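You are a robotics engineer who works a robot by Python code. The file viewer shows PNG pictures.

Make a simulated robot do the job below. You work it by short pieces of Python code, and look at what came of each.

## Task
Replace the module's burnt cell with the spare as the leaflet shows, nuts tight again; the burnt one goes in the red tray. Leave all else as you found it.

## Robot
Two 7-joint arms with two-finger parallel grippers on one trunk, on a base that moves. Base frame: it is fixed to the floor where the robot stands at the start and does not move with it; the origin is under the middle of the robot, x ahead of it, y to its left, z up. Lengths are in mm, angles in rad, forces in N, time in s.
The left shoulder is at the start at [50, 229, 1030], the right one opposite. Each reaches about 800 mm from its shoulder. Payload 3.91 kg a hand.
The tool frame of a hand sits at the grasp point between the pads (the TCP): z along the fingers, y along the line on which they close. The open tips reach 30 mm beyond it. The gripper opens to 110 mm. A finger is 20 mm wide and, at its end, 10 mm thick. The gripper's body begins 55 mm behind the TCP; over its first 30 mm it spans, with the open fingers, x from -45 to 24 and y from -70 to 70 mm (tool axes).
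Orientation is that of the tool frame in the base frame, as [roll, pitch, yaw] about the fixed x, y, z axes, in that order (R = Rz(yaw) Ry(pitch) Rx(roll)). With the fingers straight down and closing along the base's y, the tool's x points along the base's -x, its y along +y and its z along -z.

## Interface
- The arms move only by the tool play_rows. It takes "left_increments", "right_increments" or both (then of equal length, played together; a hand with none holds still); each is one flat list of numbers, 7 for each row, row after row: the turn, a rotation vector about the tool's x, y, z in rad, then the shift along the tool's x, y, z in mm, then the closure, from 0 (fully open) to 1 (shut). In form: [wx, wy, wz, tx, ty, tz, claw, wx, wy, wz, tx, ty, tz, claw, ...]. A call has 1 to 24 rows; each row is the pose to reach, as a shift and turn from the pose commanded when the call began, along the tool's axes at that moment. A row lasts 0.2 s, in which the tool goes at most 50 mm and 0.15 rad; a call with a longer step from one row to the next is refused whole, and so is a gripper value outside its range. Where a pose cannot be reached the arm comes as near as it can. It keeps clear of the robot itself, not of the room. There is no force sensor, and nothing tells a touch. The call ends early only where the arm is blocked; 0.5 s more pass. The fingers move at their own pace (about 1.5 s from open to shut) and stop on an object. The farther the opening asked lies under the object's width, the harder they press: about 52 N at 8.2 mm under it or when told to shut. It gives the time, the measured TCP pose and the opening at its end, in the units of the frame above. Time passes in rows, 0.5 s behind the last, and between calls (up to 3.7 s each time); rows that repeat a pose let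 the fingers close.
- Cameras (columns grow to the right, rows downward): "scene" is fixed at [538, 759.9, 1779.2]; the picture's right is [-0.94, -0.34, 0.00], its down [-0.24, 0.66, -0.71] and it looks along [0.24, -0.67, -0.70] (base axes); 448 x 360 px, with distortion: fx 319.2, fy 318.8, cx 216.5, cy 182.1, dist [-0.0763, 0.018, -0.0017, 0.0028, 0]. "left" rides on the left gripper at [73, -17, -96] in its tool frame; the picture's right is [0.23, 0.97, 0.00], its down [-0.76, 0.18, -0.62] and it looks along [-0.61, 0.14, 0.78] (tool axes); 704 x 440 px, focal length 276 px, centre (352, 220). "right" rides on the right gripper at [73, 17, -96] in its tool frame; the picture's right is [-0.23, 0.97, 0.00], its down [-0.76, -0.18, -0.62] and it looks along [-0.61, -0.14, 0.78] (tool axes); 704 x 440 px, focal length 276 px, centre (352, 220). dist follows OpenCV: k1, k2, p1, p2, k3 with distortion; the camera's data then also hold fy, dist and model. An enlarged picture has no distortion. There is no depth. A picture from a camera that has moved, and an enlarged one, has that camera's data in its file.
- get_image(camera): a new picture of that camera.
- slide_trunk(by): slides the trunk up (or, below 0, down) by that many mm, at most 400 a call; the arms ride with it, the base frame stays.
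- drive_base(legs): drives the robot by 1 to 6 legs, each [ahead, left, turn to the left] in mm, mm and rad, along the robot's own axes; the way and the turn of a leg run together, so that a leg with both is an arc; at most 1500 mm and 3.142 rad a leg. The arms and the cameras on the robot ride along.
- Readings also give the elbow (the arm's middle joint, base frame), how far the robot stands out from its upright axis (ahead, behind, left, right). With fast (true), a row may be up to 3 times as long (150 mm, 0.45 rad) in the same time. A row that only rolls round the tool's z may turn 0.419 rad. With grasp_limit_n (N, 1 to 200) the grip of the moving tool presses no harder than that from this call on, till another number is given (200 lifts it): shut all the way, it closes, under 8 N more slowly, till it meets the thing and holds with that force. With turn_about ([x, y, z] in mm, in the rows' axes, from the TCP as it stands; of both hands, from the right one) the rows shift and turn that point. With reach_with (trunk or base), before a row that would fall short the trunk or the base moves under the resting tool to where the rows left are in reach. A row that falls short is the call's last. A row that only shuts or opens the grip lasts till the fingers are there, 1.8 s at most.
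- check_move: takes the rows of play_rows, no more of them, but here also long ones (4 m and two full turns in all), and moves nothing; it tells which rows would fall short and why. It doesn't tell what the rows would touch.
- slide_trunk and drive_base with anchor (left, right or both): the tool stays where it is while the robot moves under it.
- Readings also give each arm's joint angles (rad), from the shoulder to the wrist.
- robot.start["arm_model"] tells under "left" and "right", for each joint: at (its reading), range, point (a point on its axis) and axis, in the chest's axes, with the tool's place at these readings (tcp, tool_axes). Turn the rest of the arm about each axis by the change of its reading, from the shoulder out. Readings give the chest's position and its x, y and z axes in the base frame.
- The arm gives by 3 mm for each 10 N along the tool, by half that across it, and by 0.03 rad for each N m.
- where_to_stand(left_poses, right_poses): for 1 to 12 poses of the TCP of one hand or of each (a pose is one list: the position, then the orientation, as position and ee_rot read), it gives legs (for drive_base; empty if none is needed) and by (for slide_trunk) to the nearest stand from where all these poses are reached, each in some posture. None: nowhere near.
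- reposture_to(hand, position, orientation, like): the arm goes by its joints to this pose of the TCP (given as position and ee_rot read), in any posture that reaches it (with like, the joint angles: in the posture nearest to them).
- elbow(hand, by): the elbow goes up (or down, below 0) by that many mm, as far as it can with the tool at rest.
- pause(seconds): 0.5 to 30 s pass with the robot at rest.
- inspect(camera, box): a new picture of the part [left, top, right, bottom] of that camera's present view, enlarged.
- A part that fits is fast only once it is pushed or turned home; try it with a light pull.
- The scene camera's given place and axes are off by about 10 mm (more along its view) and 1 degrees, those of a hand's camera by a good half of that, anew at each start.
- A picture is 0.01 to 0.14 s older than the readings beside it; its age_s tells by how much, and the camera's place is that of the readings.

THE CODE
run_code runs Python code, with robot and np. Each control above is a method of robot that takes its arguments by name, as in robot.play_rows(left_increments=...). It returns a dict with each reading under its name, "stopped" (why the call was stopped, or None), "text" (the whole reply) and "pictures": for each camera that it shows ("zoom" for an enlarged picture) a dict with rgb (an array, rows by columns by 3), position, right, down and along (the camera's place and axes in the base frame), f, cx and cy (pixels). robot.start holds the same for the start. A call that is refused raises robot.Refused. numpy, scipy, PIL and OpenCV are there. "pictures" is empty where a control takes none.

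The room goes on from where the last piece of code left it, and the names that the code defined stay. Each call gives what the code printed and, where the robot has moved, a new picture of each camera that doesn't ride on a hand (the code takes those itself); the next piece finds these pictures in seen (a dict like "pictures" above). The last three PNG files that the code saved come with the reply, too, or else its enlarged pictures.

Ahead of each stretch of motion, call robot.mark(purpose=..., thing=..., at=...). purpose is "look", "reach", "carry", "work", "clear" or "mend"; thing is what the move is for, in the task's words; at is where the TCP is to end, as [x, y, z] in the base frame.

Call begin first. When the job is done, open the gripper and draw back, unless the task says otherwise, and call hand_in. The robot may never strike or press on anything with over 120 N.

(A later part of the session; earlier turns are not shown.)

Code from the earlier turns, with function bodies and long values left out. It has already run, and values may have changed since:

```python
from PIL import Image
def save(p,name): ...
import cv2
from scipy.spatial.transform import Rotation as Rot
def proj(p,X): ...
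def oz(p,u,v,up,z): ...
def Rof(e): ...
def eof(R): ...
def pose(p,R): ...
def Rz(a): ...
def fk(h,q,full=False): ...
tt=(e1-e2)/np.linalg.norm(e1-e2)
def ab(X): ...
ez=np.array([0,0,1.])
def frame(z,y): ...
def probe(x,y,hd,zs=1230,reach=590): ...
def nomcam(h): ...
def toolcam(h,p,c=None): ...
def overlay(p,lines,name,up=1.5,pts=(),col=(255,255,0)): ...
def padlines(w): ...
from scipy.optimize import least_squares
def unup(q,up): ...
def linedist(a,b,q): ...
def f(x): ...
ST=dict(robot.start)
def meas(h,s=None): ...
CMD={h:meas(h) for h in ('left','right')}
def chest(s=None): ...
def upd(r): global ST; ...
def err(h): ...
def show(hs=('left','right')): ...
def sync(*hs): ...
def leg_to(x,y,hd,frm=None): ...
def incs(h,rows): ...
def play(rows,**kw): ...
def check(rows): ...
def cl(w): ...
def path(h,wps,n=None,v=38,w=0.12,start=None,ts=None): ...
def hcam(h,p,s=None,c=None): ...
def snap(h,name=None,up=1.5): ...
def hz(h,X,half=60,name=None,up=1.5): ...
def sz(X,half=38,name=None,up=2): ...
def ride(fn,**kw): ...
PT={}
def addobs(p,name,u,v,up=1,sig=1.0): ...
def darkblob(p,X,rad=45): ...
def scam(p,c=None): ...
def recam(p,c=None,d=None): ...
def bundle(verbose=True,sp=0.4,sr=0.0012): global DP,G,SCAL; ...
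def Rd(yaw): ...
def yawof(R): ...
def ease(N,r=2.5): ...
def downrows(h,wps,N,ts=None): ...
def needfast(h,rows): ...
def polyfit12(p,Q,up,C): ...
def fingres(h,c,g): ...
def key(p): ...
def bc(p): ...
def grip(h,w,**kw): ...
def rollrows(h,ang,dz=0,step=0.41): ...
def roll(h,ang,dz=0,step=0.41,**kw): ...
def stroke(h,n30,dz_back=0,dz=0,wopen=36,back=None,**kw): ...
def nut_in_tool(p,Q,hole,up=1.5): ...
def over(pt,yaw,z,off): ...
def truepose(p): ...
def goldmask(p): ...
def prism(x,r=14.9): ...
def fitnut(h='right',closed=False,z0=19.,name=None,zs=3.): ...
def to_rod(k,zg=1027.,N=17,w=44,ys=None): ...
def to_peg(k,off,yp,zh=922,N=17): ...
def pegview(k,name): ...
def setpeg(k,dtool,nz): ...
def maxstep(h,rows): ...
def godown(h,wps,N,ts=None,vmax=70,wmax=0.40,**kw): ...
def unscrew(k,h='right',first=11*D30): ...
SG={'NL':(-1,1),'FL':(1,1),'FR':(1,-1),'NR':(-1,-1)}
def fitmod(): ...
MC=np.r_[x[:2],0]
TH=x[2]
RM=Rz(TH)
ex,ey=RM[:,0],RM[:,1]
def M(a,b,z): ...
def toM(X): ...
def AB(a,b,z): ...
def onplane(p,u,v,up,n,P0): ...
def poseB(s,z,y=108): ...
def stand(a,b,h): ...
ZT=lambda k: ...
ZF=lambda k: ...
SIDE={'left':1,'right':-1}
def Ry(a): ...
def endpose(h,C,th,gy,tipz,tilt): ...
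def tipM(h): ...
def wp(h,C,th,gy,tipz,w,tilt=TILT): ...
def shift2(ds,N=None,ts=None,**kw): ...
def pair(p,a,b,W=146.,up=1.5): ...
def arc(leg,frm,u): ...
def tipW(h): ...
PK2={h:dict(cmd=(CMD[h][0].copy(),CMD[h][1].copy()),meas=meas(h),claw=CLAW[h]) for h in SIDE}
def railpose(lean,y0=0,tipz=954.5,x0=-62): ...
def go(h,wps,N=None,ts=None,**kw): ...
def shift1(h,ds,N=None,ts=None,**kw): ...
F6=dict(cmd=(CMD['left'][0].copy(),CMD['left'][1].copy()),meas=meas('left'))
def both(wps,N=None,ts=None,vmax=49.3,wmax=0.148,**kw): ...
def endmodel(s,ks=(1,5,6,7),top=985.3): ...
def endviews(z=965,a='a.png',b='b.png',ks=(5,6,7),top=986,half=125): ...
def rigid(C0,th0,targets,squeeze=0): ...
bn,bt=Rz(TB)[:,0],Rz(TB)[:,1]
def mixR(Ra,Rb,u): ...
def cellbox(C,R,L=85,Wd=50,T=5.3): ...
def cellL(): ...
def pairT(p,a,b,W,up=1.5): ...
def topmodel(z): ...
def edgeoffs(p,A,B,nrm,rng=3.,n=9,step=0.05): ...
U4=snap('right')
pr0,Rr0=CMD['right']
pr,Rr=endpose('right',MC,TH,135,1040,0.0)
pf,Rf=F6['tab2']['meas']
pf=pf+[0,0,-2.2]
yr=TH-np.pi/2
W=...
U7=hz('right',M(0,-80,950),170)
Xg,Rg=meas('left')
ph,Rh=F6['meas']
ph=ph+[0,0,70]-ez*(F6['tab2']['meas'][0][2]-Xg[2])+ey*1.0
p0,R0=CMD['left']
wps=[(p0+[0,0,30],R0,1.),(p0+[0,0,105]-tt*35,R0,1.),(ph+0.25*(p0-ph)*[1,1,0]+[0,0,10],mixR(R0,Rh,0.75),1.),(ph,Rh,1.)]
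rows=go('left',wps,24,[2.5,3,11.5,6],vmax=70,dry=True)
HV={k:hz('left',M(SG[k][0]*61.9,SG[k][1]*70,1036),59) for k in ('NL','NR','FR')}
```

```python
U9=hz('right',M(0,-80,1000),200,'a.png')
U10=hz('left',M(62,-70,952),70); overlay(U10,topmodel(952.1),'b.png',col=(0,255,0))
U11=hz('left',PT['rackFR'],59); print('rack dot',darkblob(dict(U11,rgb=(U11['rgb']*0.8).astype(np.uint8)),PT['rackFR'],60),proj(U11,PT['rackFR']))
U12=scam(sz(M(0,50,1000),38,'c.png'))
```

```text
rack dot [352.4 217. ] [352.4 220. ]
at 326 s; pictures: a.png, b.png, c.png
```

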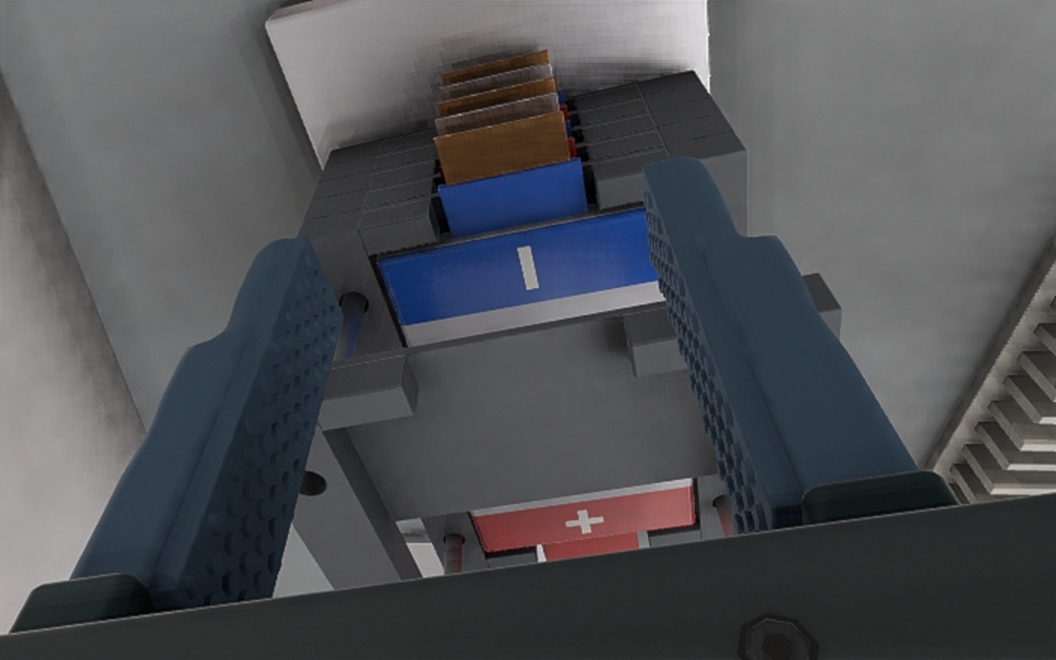

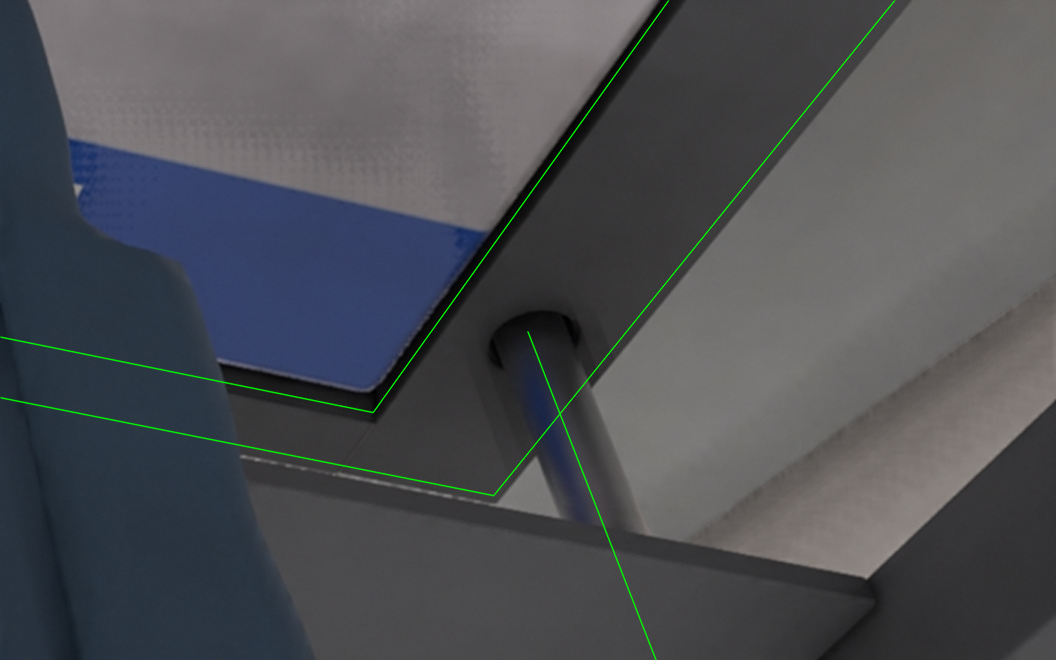

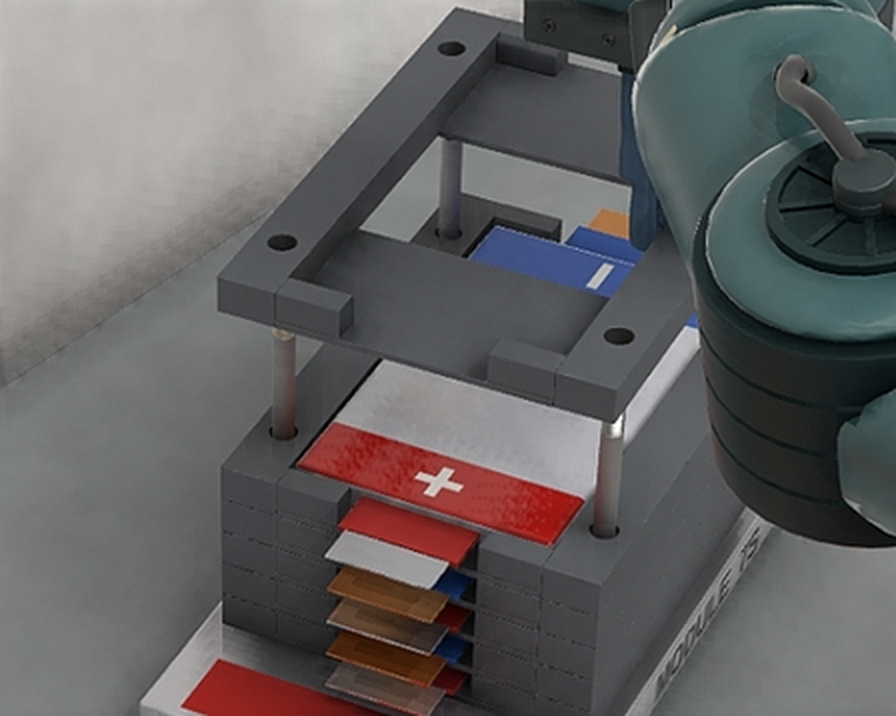

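```python
def fitheld(stat,mov,z0,verbose=True):
    """stat: (pic,module xyz,uv,up,sig); mov: (pic,local xyz,uv,up,sig). Returns x,y,z,rx,ry,rz of the held part in the module frame"""
    cams=['left','right','scene']
    def cam(p,x):
        k=p.get('hand','scene'); d=x[6+6*cams.index(k):12+6*cams.index(k)]
        if k=='scene':
            D=Rot.from_rotvec(d[3:]).as_matrix(); return dict(p,position=p['position']+d[:3],right=D@p['right'],down=D@p['down'],along=D@p['along'])
        return recam(p,None,d)
    def f(x):
        r=[]; Rh=Rot.from_rotvec(x[3:6]).as_matrix()
        for p,X,uv,up,s in stat: r+=list((proj(cam(p,x),M(*X))-unup(uv,up))/s)
        for p,X,uv,up,s in mov: r+=list((proj(cam(p,x),M(*(x[:3]+Rh@np.array(X,float))))-unup(uv,up))/s)
        return np.r_[r,x[6:9]/0.7,x[9:12]/0.002,x[12:15]/0.6,x[15:18]/0.002,x[18:21]/3,x[21:24]/0.003,x[3:5]/0.03]
    x0=np.zeros(24); x0[2]=z0; s=least_squares(f,x0,x_scale='jac',loss='soft_l1',f_scale=2.); x=s.x
    sd=np.sqrt(np.diag(np.linalg.inv(s.jac.T@s.jac)))
    if verbose:
        print('pos',x[:3],'+-',sd[:3],'mrad',x[3:6]*1000,'+-',sd[3:6]*1000,'cost',2*s.cost,len(s.fun)-24)
        print('cam corr',x[6:9],x[9:12]*1000,x[12:15],x[15:18]*1000); print(np.round(s.fun[:2*(len(stat)+len(mov))].reshape(-1,2),1).tolist())
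    return x[:6]
z5=952.1
stat=[(U10,(73,-97.7,z5),(497,503),1.5,2),(U10,(51,-87.7,z5),(377,421),1.5,2),(U10,(61.9,-70,z5),(535,340),1.5,2),(U11,toM(PT['rackFR']),(352.4,217),1,2.5),
 (U9,(-73,-97.7,879.6),(694,70),1.5,1),(U9,(73,-97.7,879.6),(329,150),1.5,1),(U9,(-73,-97.7,z5),(747,150),1.5,1),(U9,(61.9,-70,z5),(351,303),1.5,1),(U9,(51,-87.7,z5),(370,256),1.5,1),
 (U12,(61.9,70,z5),(284,433),2,.7),(U12,(-61.9,70,z5),(604,533),2,.7),(U12,(61.9,-70,z5),(450,234),2,.7),(U12,(73,97.7,z5),(220,466),2,.7),(U12,(-73,97.7,z5),(599,583),2,.7)]
mov=[(HV['NR'],(-61.9,-70,0),(373,203),1,2),(HV['NR'],(-51,-97.7,0),(423,349),1,2),(HV['FR'],(61.9,-70,0),(362,198),1,2),(HV['FR'],(73,-97.7,0),(309,315),1,2),(HV['NL'],(-61.9,70,0),(375,24),1,8),
 (U9,(-73,-97.7,-14.5),(820,273),1.5,1.2),(U9,(-73,-97.7,0),(841,311),1.5,1.2),(U9,(61.9,-70,0),(311,484),1.5,1.5),(U9,(27,-87.7,0),(412,414),1.5,1.5),(U9,(-27,-87.7,0),(636,376),1.5,1.5),
 (U12,(61.9,70,0),(282,242),2,.7),(U12,(-61.9,70,0),(618,336),2,.7),(U12,(61.9,-70,0),(451,48),2,.7),(U12,(73,97.7,0),(217,277),2,.7),(U12,(-73,97.7,0),(618,386),2,.7)]
xf=fitheld(stat,mov,1035)
```

```text
pos [   1.1    0.5 1033.1] +- [0.3 0.3 0.3] mrad [6.9 5.9 7.4] +- [3.  2.2 1.6] cost 47.07163333916098 54
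cam corr [-0.5  0.1 -0.9] [-0.8  1.4  2.2] [-0.2 -1.  -0.8] [-0.5 -0.4  2.1]
[[0.1, -0.1], [-0.0, -0.5], [-0.9, -0.4], [0.6, 0.6], [-0.5, -0.5], [1.3, 0.4], [-0.3, -0.3], [2.4, 0.3], [-1.4, -0.2], [-0.2, -0.3], [-0.3, -1.7], [-1.4, -0.4], [0.4, 0.3], [2.0, 1.6], [0.0, 1.1], [0.2, 0.1], [0.1, -0.2], [-0.5, -0.3], [-0.0, -1.8], [-0.7, -0.7], [0.7, -1.5], [-1.2, -0.2], [0.9, 0.8], [-0.6, 1.0], [0.2, 0.1], [0.2, -0.5], [-0.0, 0.5], [-0.2, -1.2], [-0.5, 1.7]]
at 326 s; pictures: none, as the robot has not moved
```

```python
def correct(hs,xf,gain=1.):
    """commanded poses that bring the held part, measured at xf, over the module's centre"""
    C=M(*xf[:3]); D=Rot.from_rotvec(-gain*(RM@xf[3:6])).as_matrix(); sh=-gain*(ex*xf[0]+ey*xf[1])
    return {h:(C+D@(CMD[h][0]-C)+sh,D@CMD[h][1]) for h in hs}
p,R=correct(['left'],xf)['left']
go('left',[(p+[0,0,-3],R,1.),(p+[0,0,-18],R,1.)],8,[2.5,5]); show(['left']); print(tipM('left'))
V6=snap('left','a.png'); scam(sz(M(0,50,1000),38,'c.png'));
```

```text
left [ 765.4 -316.2 1035.9] [3.14, 0.1, 1.451] open 21.3 err [ 0.5  1.1 -1.9] mrad [5.9 0.1 1.9] q [1.49, -0.18, -1.4, 0.8, -1.72, 1.56, 2.72]
t 327.6 base [279.2, -62.3, -0.302] chest [278.0, -61.5, 1223.0]
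[ -63.5    1.2 1006. ]
at 328 s; pictures: scene, a.png, c.png
```

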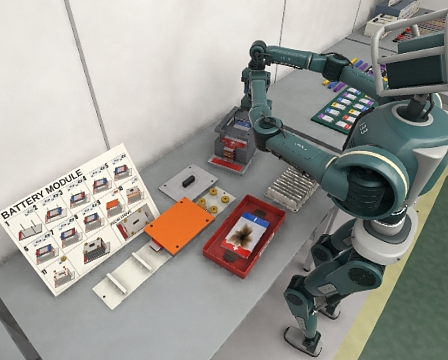

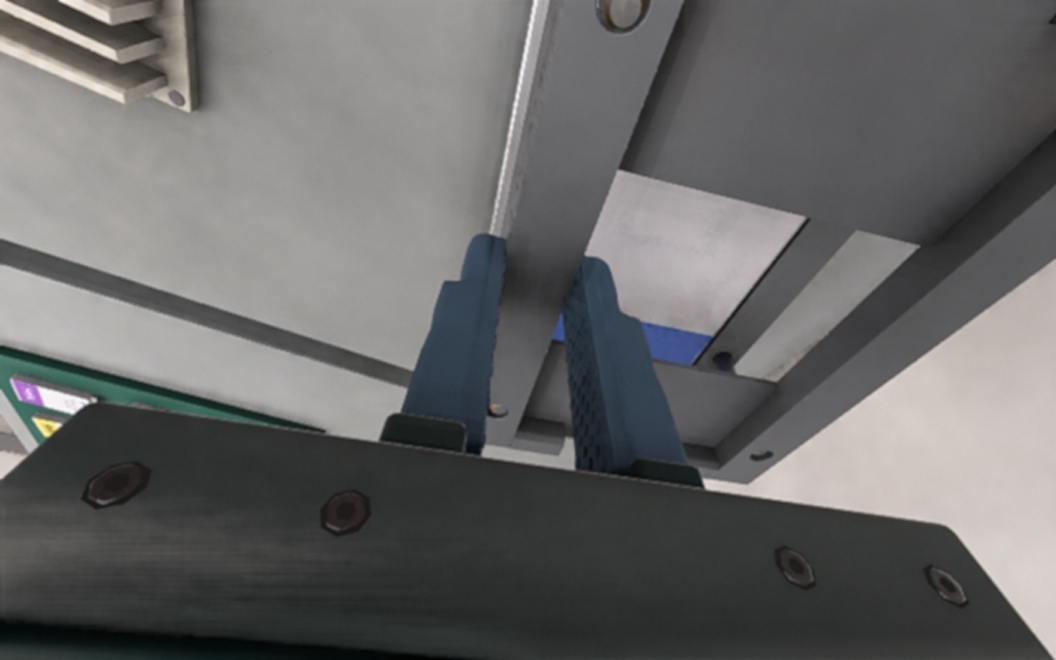

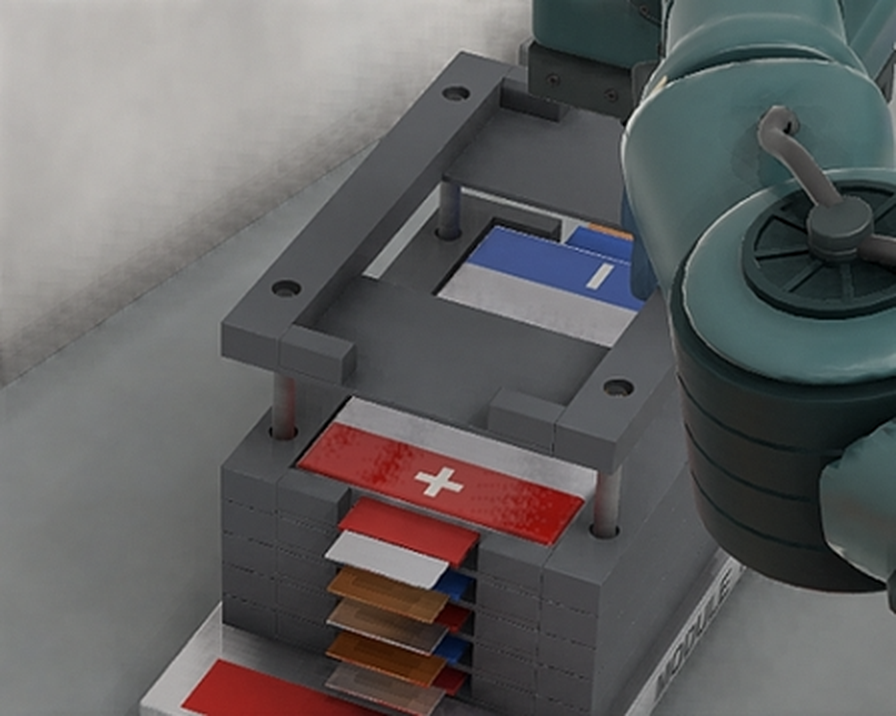

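```python
shift1('left',[ex*0.9-ey*0.6+[0,0,-47.0]],9); show(['left']); print(tipM('left'))
V6=hz('right',M(0,-80,960),170); overlay(V6,topmodel(966.4),'a.png',col=(0,255,0)); scam(sz(M(0,50,960),38,'c.png'));
```

```text
STOPPED: stopped in row 8 (left hand): the arm was blocked; the commanded pose is now the measured one 
 time_s: 329.5
left_position: [766.8, -317.4, 1030.1]
left_ee_rot: [3.128, 0.121, 1.447]
left_opening: 21.3
left_joint angles: [1.482, -0.164, -1.398, 0.822, -1.724, 1.531, 2.721]
left_elbow: [661.9, -15.2, 1199.3]
right_position: [811.0, -461.9, 1072.0]
right_ee_rot: [3.14, -0.002, -1.69]
right_opening: 60.3
right_joint angles: [1.6, 0.372, -1.47, 0.778, -1.634, 1.672, 1.792]
right_elbow: [513.8, -470.6, 1235.3]
left joints allow a turn about the tool's z of: [5.585, -0.349]
trunk travel left (down, up): [-443.0, 60.0]
robot x, y, heading: [279.3, -62.4, -0.302]
stands out: [687.0, 295.0, 295.0, 384.0]
chest position: [277.4, -61.2, 1222.2]
chest axes: [[0.9547, -0.2975, 0.0005], [0.2975, 0.9547, -0.0001], [-0.0005, 0.0003, 1.0]]
stopped in row 8 (left hand): the arm was blocked; the commanded pose is now the measured one
left [ 766.8 -317.4 1030.1] [3.128, 0.121, 1.447] open 21.3 err [ 1.1  0.6 39.3] mrad [-16.4  -9.2  -0.7] q [1.48, -0.16, -1.4, 0.82, -1.72, 1.53, 2.72]
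t 329.5 base [279.3, -62.4, -0.302] chest [277.4, -61.2, 1222.2]
[ -61.6   -0.5 1000.3]
at 330 s; pictures: scene, a.png, c.png
```

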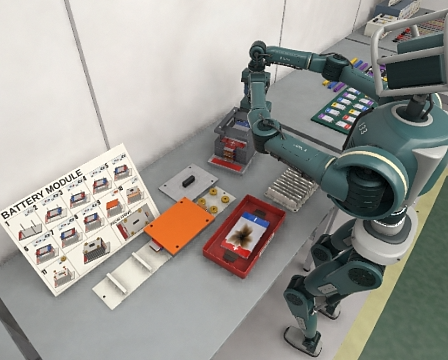

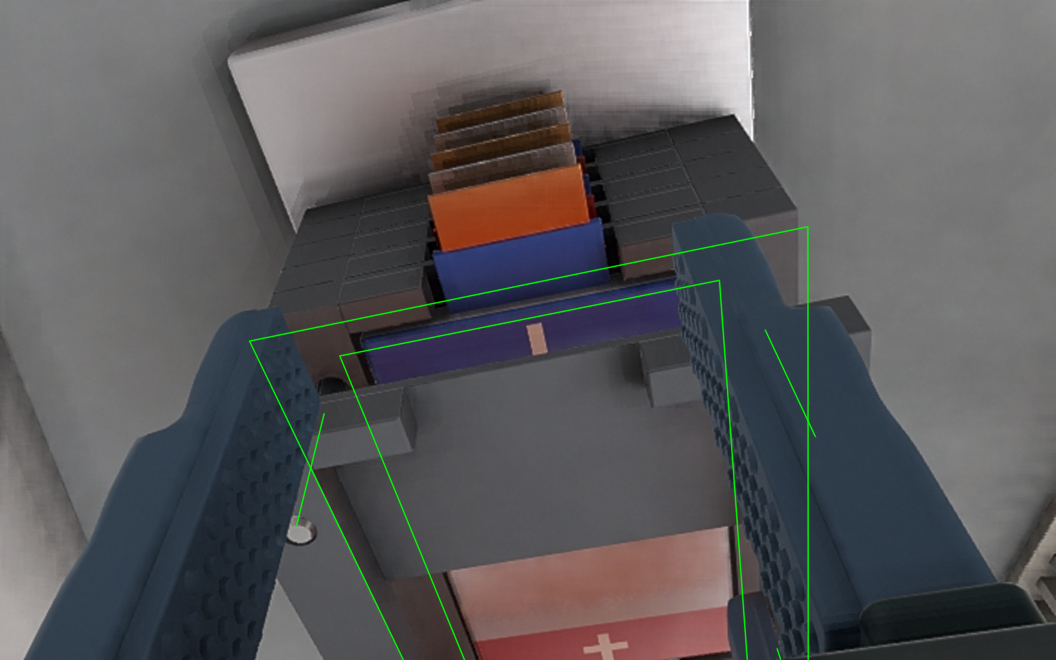

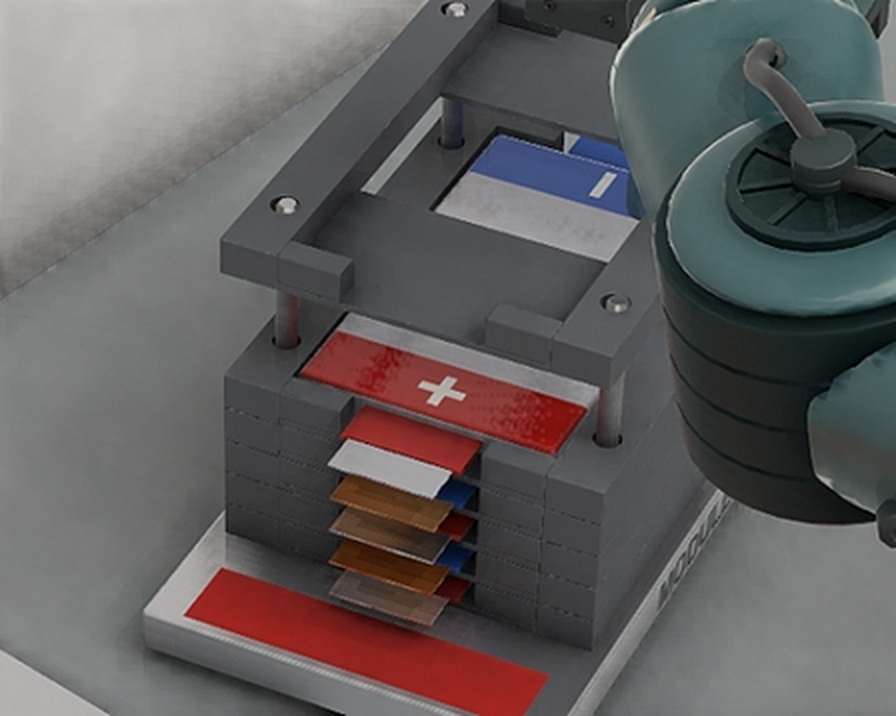

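```python
sync('left')
HV={k:hz('left',M(SG[k][0]*61.9,SG[k][1]*70,1010),59) for k in ('NL','NR','FR')}
HR=hz('right',M(61.9,-70,1010),59)
Image.fromarray(np.vstack([np.hstack([HV['NR']['rgb'],HV['FR']['rgb']]),np.hstack([HV['NL']['rgb'],HR['rgb']])])).save('a.png')
V7=scam(sz(M(0,70,1005),22,'b.png')); V8=snap('left','c.png')
```

```text
at 330 s; pictures: a.png, b.png, c.png
```

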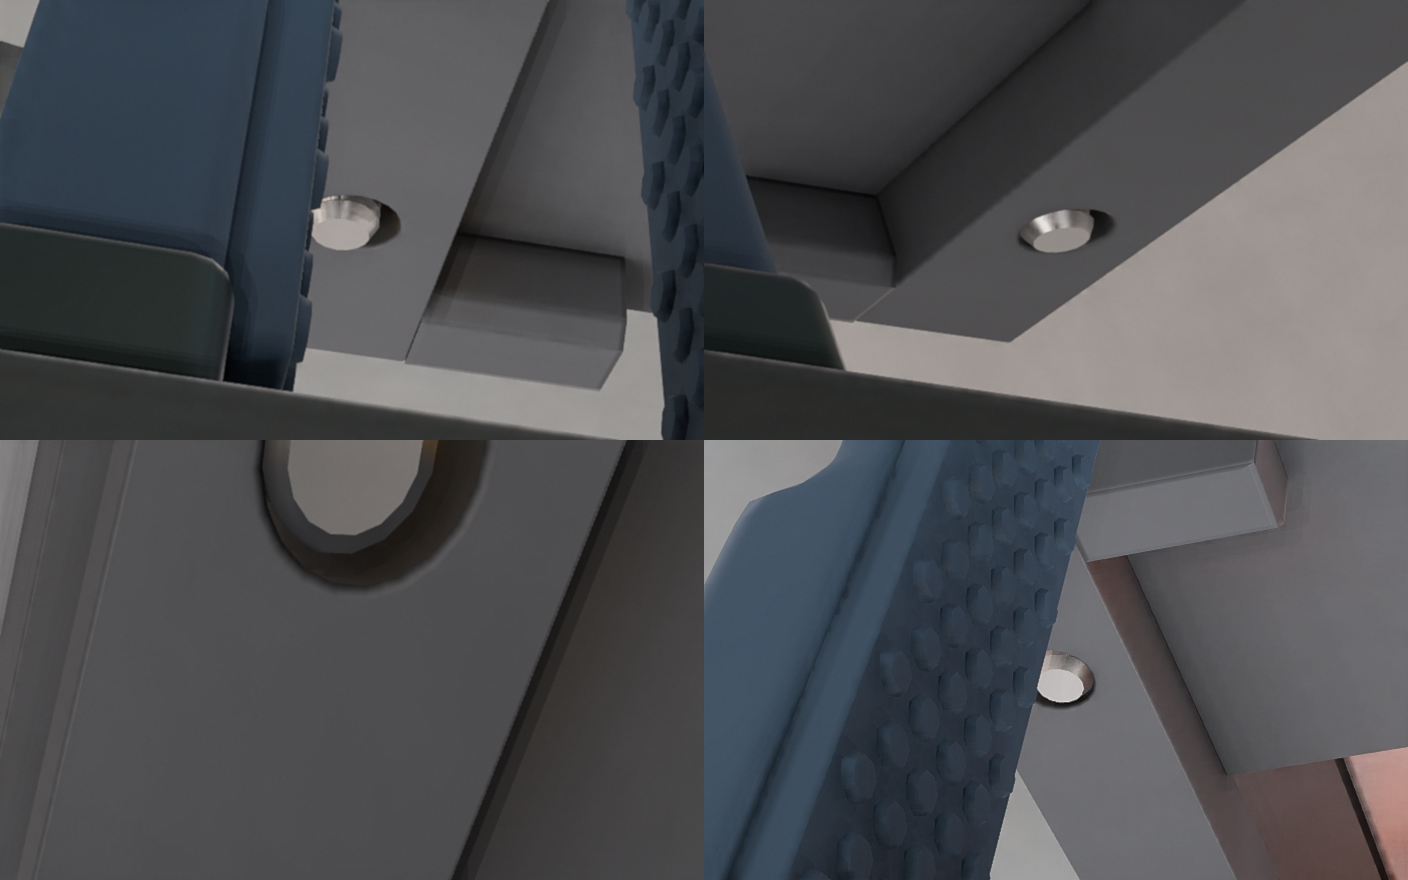

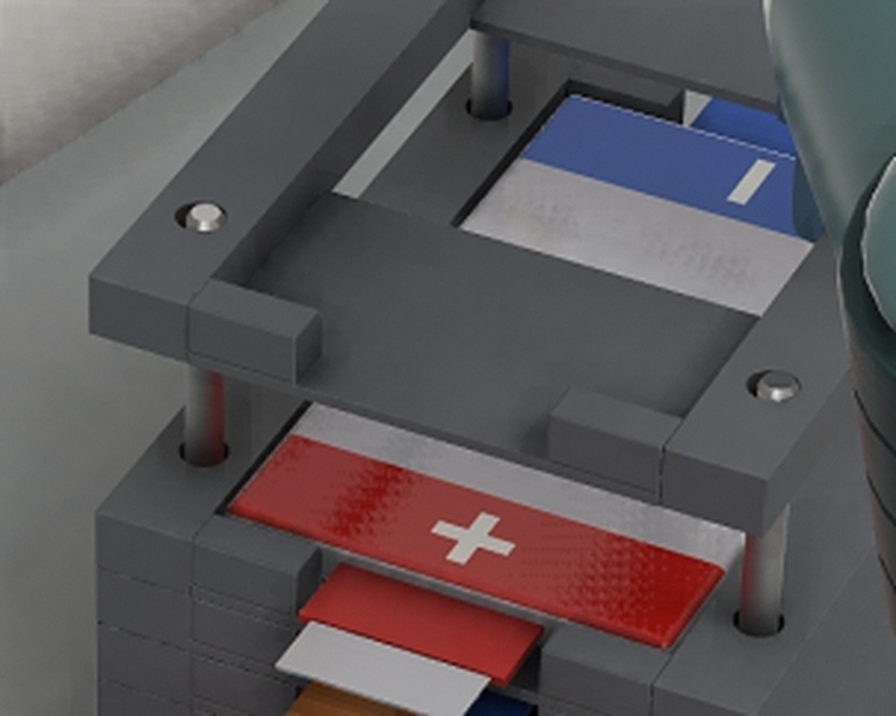

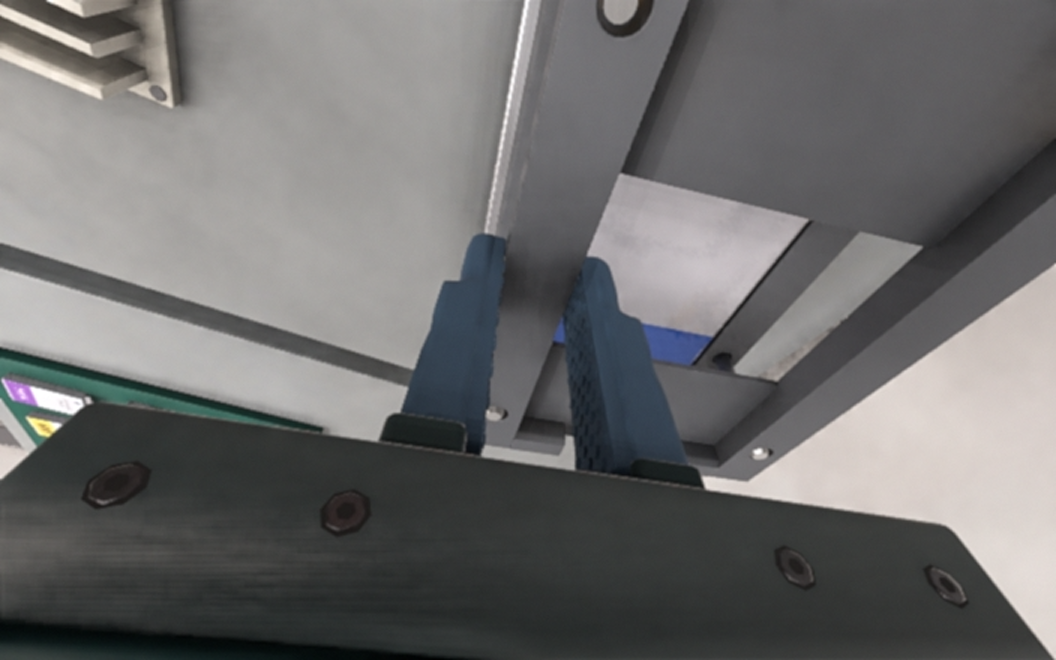

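```python
robot.mark(purpose='mend',thing='empty sixth frame',at=[766,-318,1024])
shift1('left',[-ex*1.3+[0,0,2.0],-ex*1.3+[0,0,-6.5]],6,[2,4]); show(['left']); print(tipM('left'))
def holeviews(z):
    HV={k:hz('left',M(SG[k][0]*61.9,SG[k][1]*70,z),59) for k in ('NL','NR','FR')}
    HR=hz('right',M(61.9,-70,z),59)
    Image.fromarray(np.vstack([np.hstack([HV['NR']['rgb'],HV['FR']['rgb']]),np.hstack([HV['NL']['rgb'],HR['rgb']])])).save('a.png')
holeviews(1005); V7=scam(sz(M(0,70,1005),22,'b.png'))
```

```text
left [ 765.5 -318.2 1020.8] [3.129, 0.118, 1.448] open 21.3 err [-0.  -1.  -2.8] mrad [3.1 0.6 0.9] q [1.47, -0.17, -1.41, 0.83, -1.73, 1.52, 2.73]
t 331.1 base [279.2, -62.3, -0.302] chest [278.5, -61.1, 1223.3]
[-62.8  -1.3 991. ]
at 331 s; pictures: scene, a.png, b.png
```

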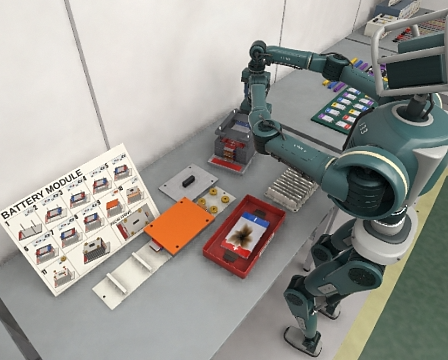

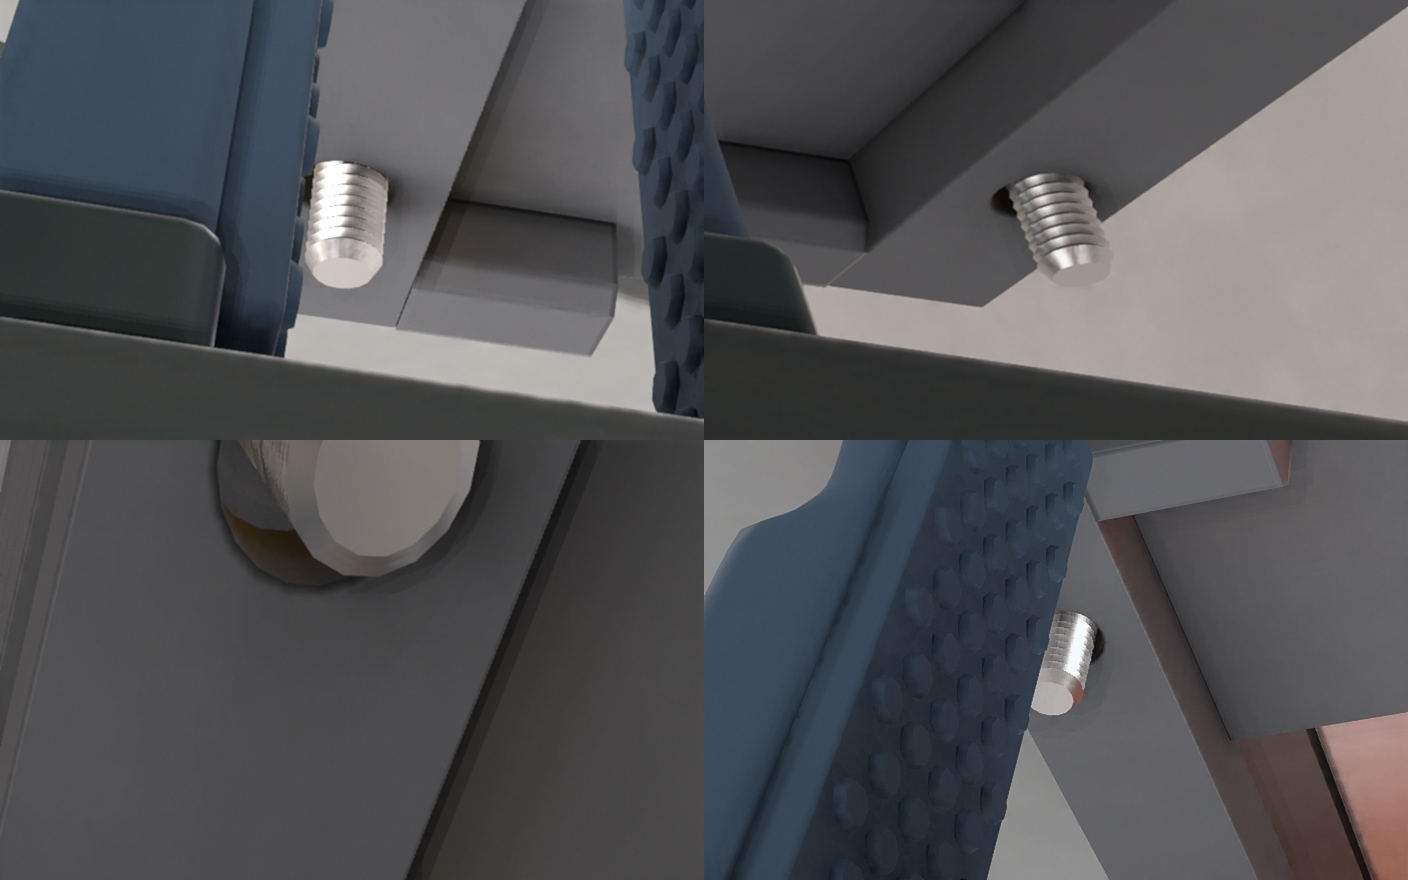

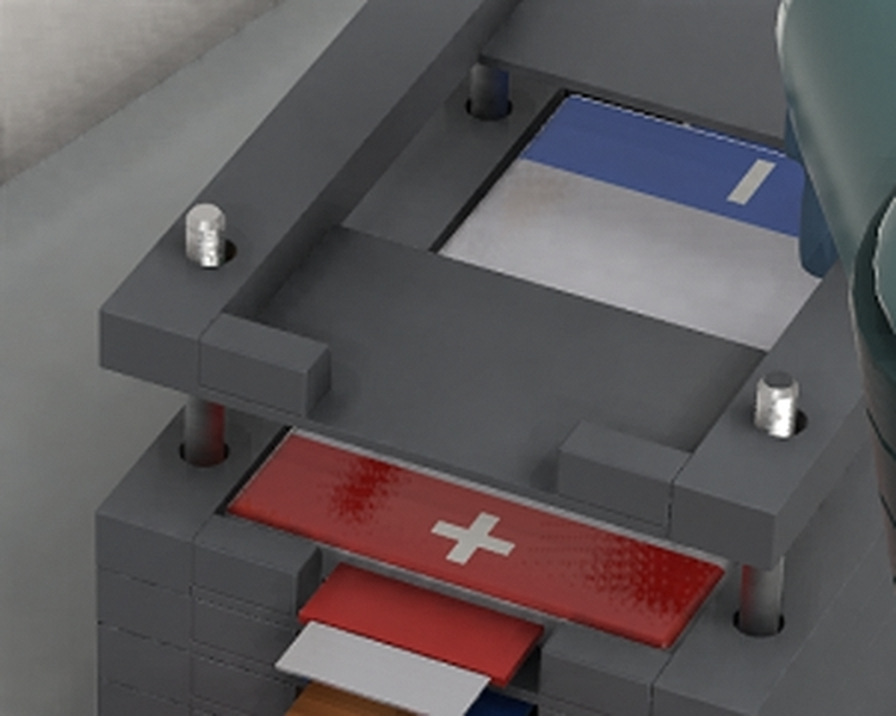

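```python
robot.mark(purpose='carry',thing='empty sixth frame',at=[766,-318,986])
shift1('left',[ex*0.4+ey*0.5+[0,0,-15]],4); show(['left']); print(tipM('left'))
if err('left')[0][2]<1.5:
    shift1('left',[[0,0,-(tipM('left')[2]-956.2)]],5); show(['left']); print(tipM('left'))
V6=hz('right',M(0,-80,960),170); overlay(V6,topmodel(966.4),'a.png',col=(0,255,0)); scam(sz(M(0,50,960),38,'c.png'));
```

```text
left [ 766.7 -316.8 1005. ] [3.129, 0.118, 1.446] open 21.3 err [ 0.7 -0.  -3.6] mrad [ 3.1  0.6 -1.1] q [1.44, -0.16, -1.42, 0.83, -1.74, 1.49, 2.72]
t 332.3 base [279.2, -62.3, -0.302] chest [278.5, -61.2, 1223.3]
[-61.8   0.2 975.2]
left [ 765.9 -317.9  986.8] [3.129, 0.118, 1.446] open 21.3 err [-0.1 -1.1 -2.8] mrad [ 3.1  0.6 -1.1] q [1.41, -0.16, -1.44, 0.82, -1.76, 1.46, 2.72]
t 333.6 base [279.2, -62.3, -0.302] chest [278.5, -61.2, 1223.3]
[-62.4  -1.  957. ]
at 334 s; pictures: scene, a.png, c.png
```

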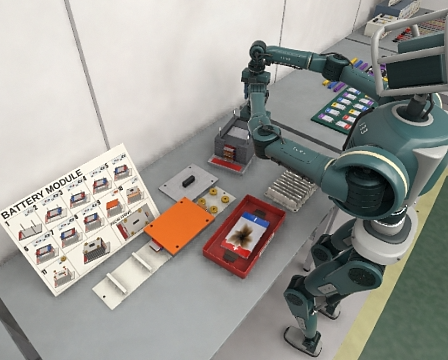

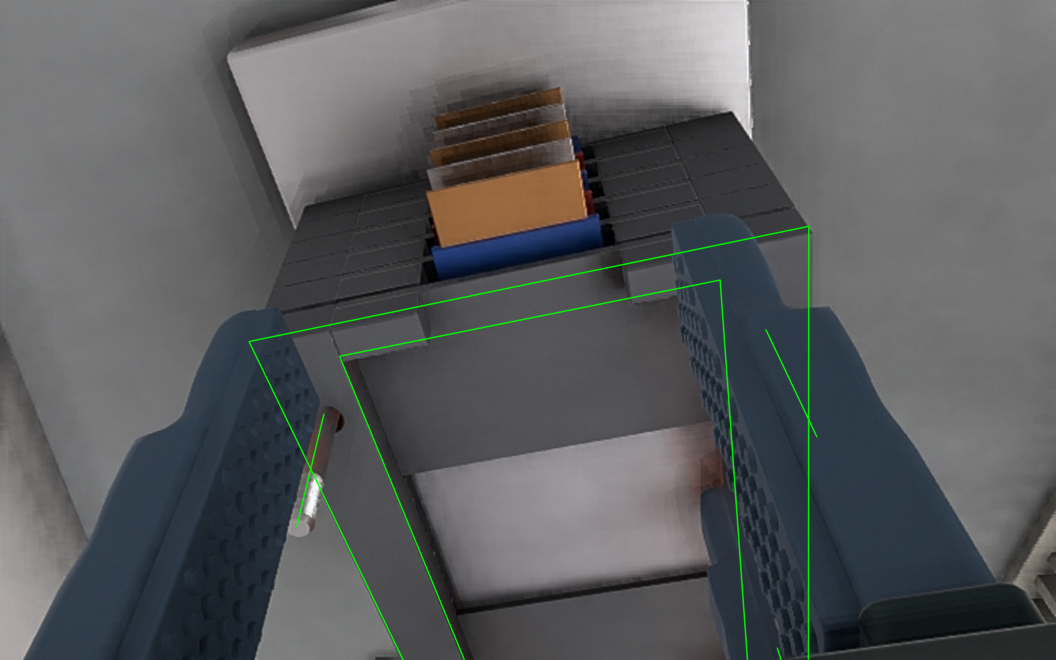

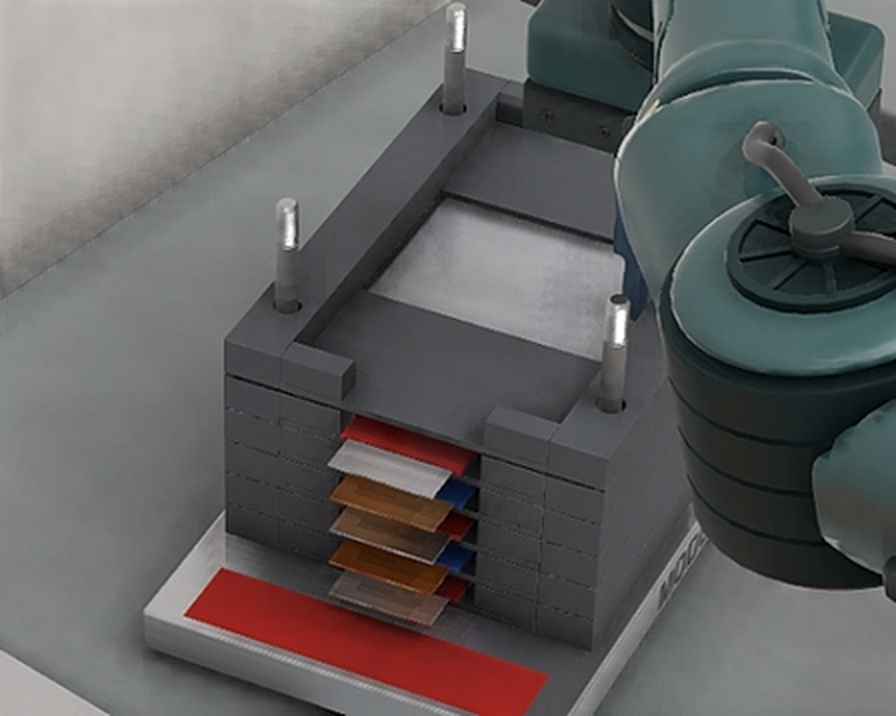

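```python
p0,R0=CMD['left']
play({'left':[(p0+ex*0.3+ey*0.5+[0,0,-1.3],R0,1.0),(p0+ex*0.3+ey*0.5+[0,0,-1.3],R0,cl(38))]})
robot.mark(purpose='clear',thing='sixth frame',at=list(M(0,113,1073)))
sync('left','right'); p0,R0=CMD['left']; pr0,Rr0=CMD['right']
pl,Rl=endpose('left',MC,TH,113,1040,0.0); pr,Rr=endpose('right',MC,TH,113,1040,0.0)
W={'left':[(p0+[0,0,65],R0,cl(40)),(M(-30,60,1072),mixR(R0,Rl,0.6),cl(52)),(pl,Rl,cl(60))],'right':[(pr0,Rr0,cl(60)),(pr0,Rr0,cl(60)),(pr,Rr,cl(60))]}
both(W,10,[3,2.5,2.5]); show()
X6=endviews(950,'a.png','b.png',(4,5),966.4,170); sz(M(0,50,960),38,'c.png')
```

```text
left [ 843.9 -216.8 1070.5] [3.138, -0.002, 1.451] open 59.4 err [ 2.5 -1.1  0.5] mrad [ 1.6 -3.8 -0.3] q [1.57, 0.03, -1.41, 0.82, -1.69, 1.69, 2.54]
right [ 814.  -441.5 1069.6] [3.138, 0.0, -1.69] open 60.3 err [-0.5 -1.4 -0.4] mrad [0.4 3.6 0.3] q [1.6, 0.35, -1.47, 0.81, -1.63, 1.67, 1.85]
t 336.9 base [279.2, -62.3, -0.302] chest [278.3, -61.2, 1223.3]
at 337 s; pictures: scene, a.png, b.png, c.png
```

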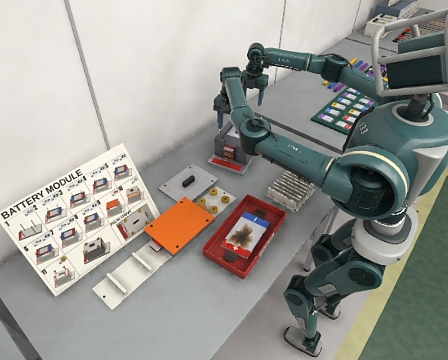

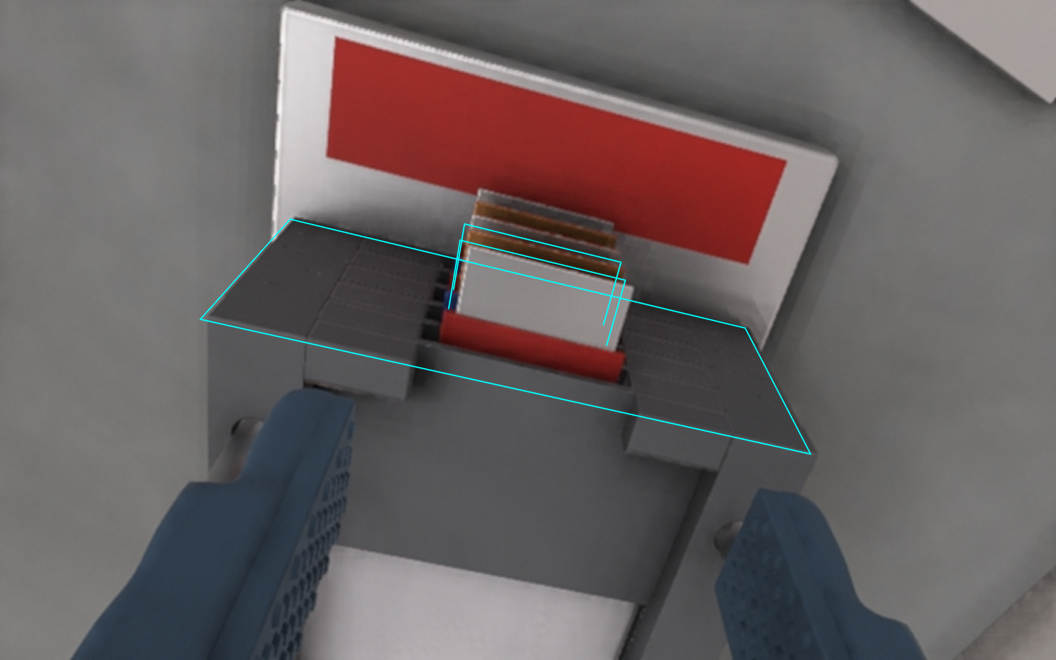

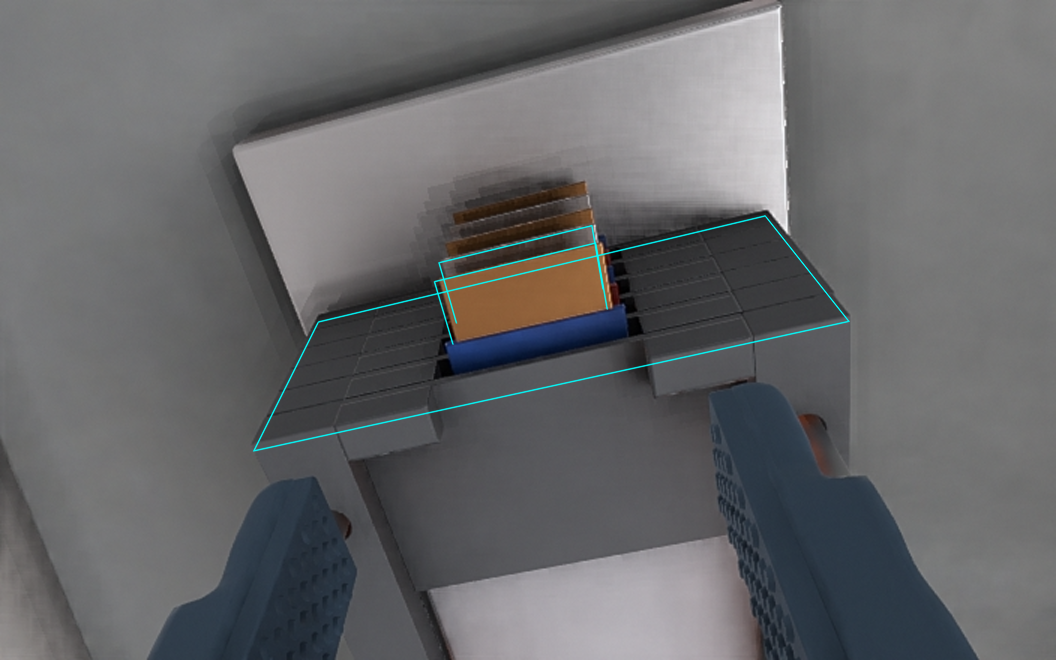

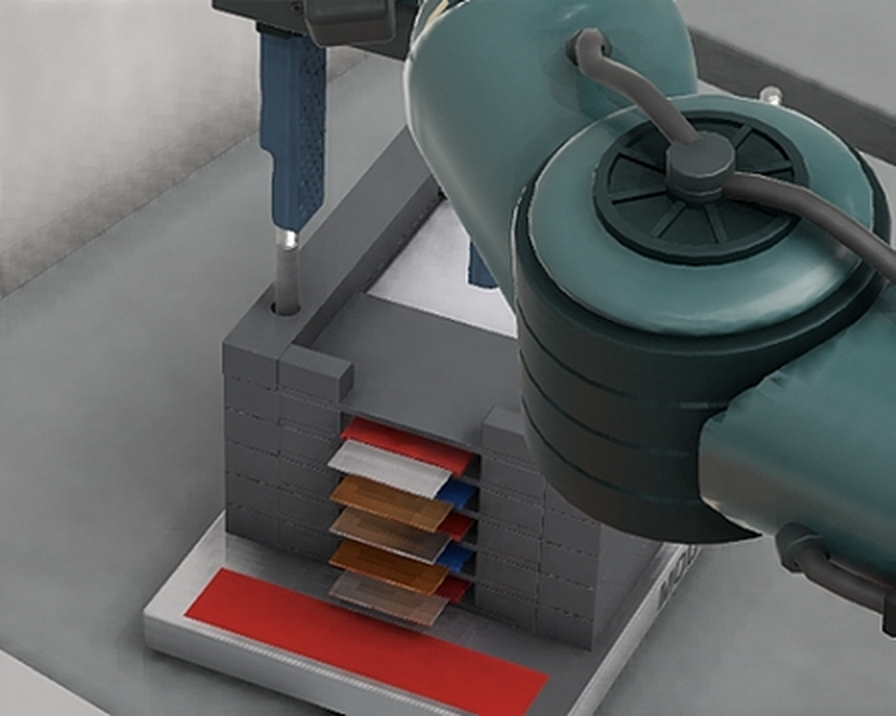

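```python
STAND_B=list(ST['robot x, y, heading'])
tl=PK2['left']['meas']; tr=PK2['right']['meas']; tl=tl[0]+30*tl[1][:,2]; tr=tr[0]+30*tr[1][:,2]
PKC=(tl+tr)/2; PKT=np.arctan2(*(tl-tr)[1::-1])-np.pi/2; print(PKC,PKT)
def base_for(Cnow,thnow,Cto,thto):
    s=ST['robot x, y, heading']; rb=np.r_[s[:2],0]; d=thto-thnow
    nb=np.r_[Cto[:2],0]+Rz(d)@(rb-np.r_[Cnow[:2],0]); return [nb[0],nb[1],s[2]+d]
sC=base_for(MC,TH,PKC,PKT); print(sC,ab(sC))
robot.mark(purpose='reach',thing='upper two cells with frame and pad',at=[float(v) for v in tl+[0,0,30]])
r=ride(robot.drive_base,legs=[leg_to(*sC)]); show(); print([(ab(tipW(h))) for h in SIDE])
def pkmodel(s,C,th,zb=881.3):
    Rp=Rz(th); P=lambda a,b,z:np.r_[C[:2],0]+Rp@[a,b,zb+z]
    L=[[P(-73,s*97.7,11),P(73,s*97.7,11),P(73,s*97.7,30.2),P(-73,s*97.7,30.2),P(-73,s*97.7,11)]]
    for z in (5.5,19.5): L.append([P(-20,s*104.5,z),P(-20,s*120.8,z),P(20,s*120.8,z),P(20,s*104.5,z)])
    return L
def pkviews(half=125,zb=881.3,C=None,th=None):
    C=PKC if C is None else C; th=PKT if th is None else th; out={}
    for h,n in (('left','a.png'),('right','b.png')):
        out[h]=hz(h,np.r_[C[:2],zb+15]+Rz(th)[:,1]*SIDE[h]*100,half); overlay(out[h],pkmodel(SIDE[h],C,th,zb),n,col=(0,255,255))
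    return out
Y0=pkviews(110)
```

```text
[887.6 170.8 882.6] -0.37153234358694953
[np.float64(422.4307284811197), np.float64(564.8910422633601), np.float64(-0.5539840740815736)] [186.  680.4]
left [ 929.8  282.9 1070. ] [3.138, -0.001, 1.219] open 59.4 err [ 2.2 -1.6  0.5] mrad [ 0.6 -4.1 -0.2] q [1.57, 0.02, -1.41, 0.82, -1.69, 1.69, 2.54]
right [ 850.9   71.3 1069.6] [3.138, -0.002, -1.923] open 60.3 err [-0.8 -1.2 -0.4] mrad [1.2 3.4 0.3] q [1.6, 0.35, -1.47, 0.81, -1.63, 1.67, 1.85]
t 343.0 base [418.0, 564.2, -0.535] chest [416.6, 564.2, 1223.4]
[array([761.5, 604. ]), array([765.5, 378.1])]
at 343 s; pictures: scene, a.png, b.png
```

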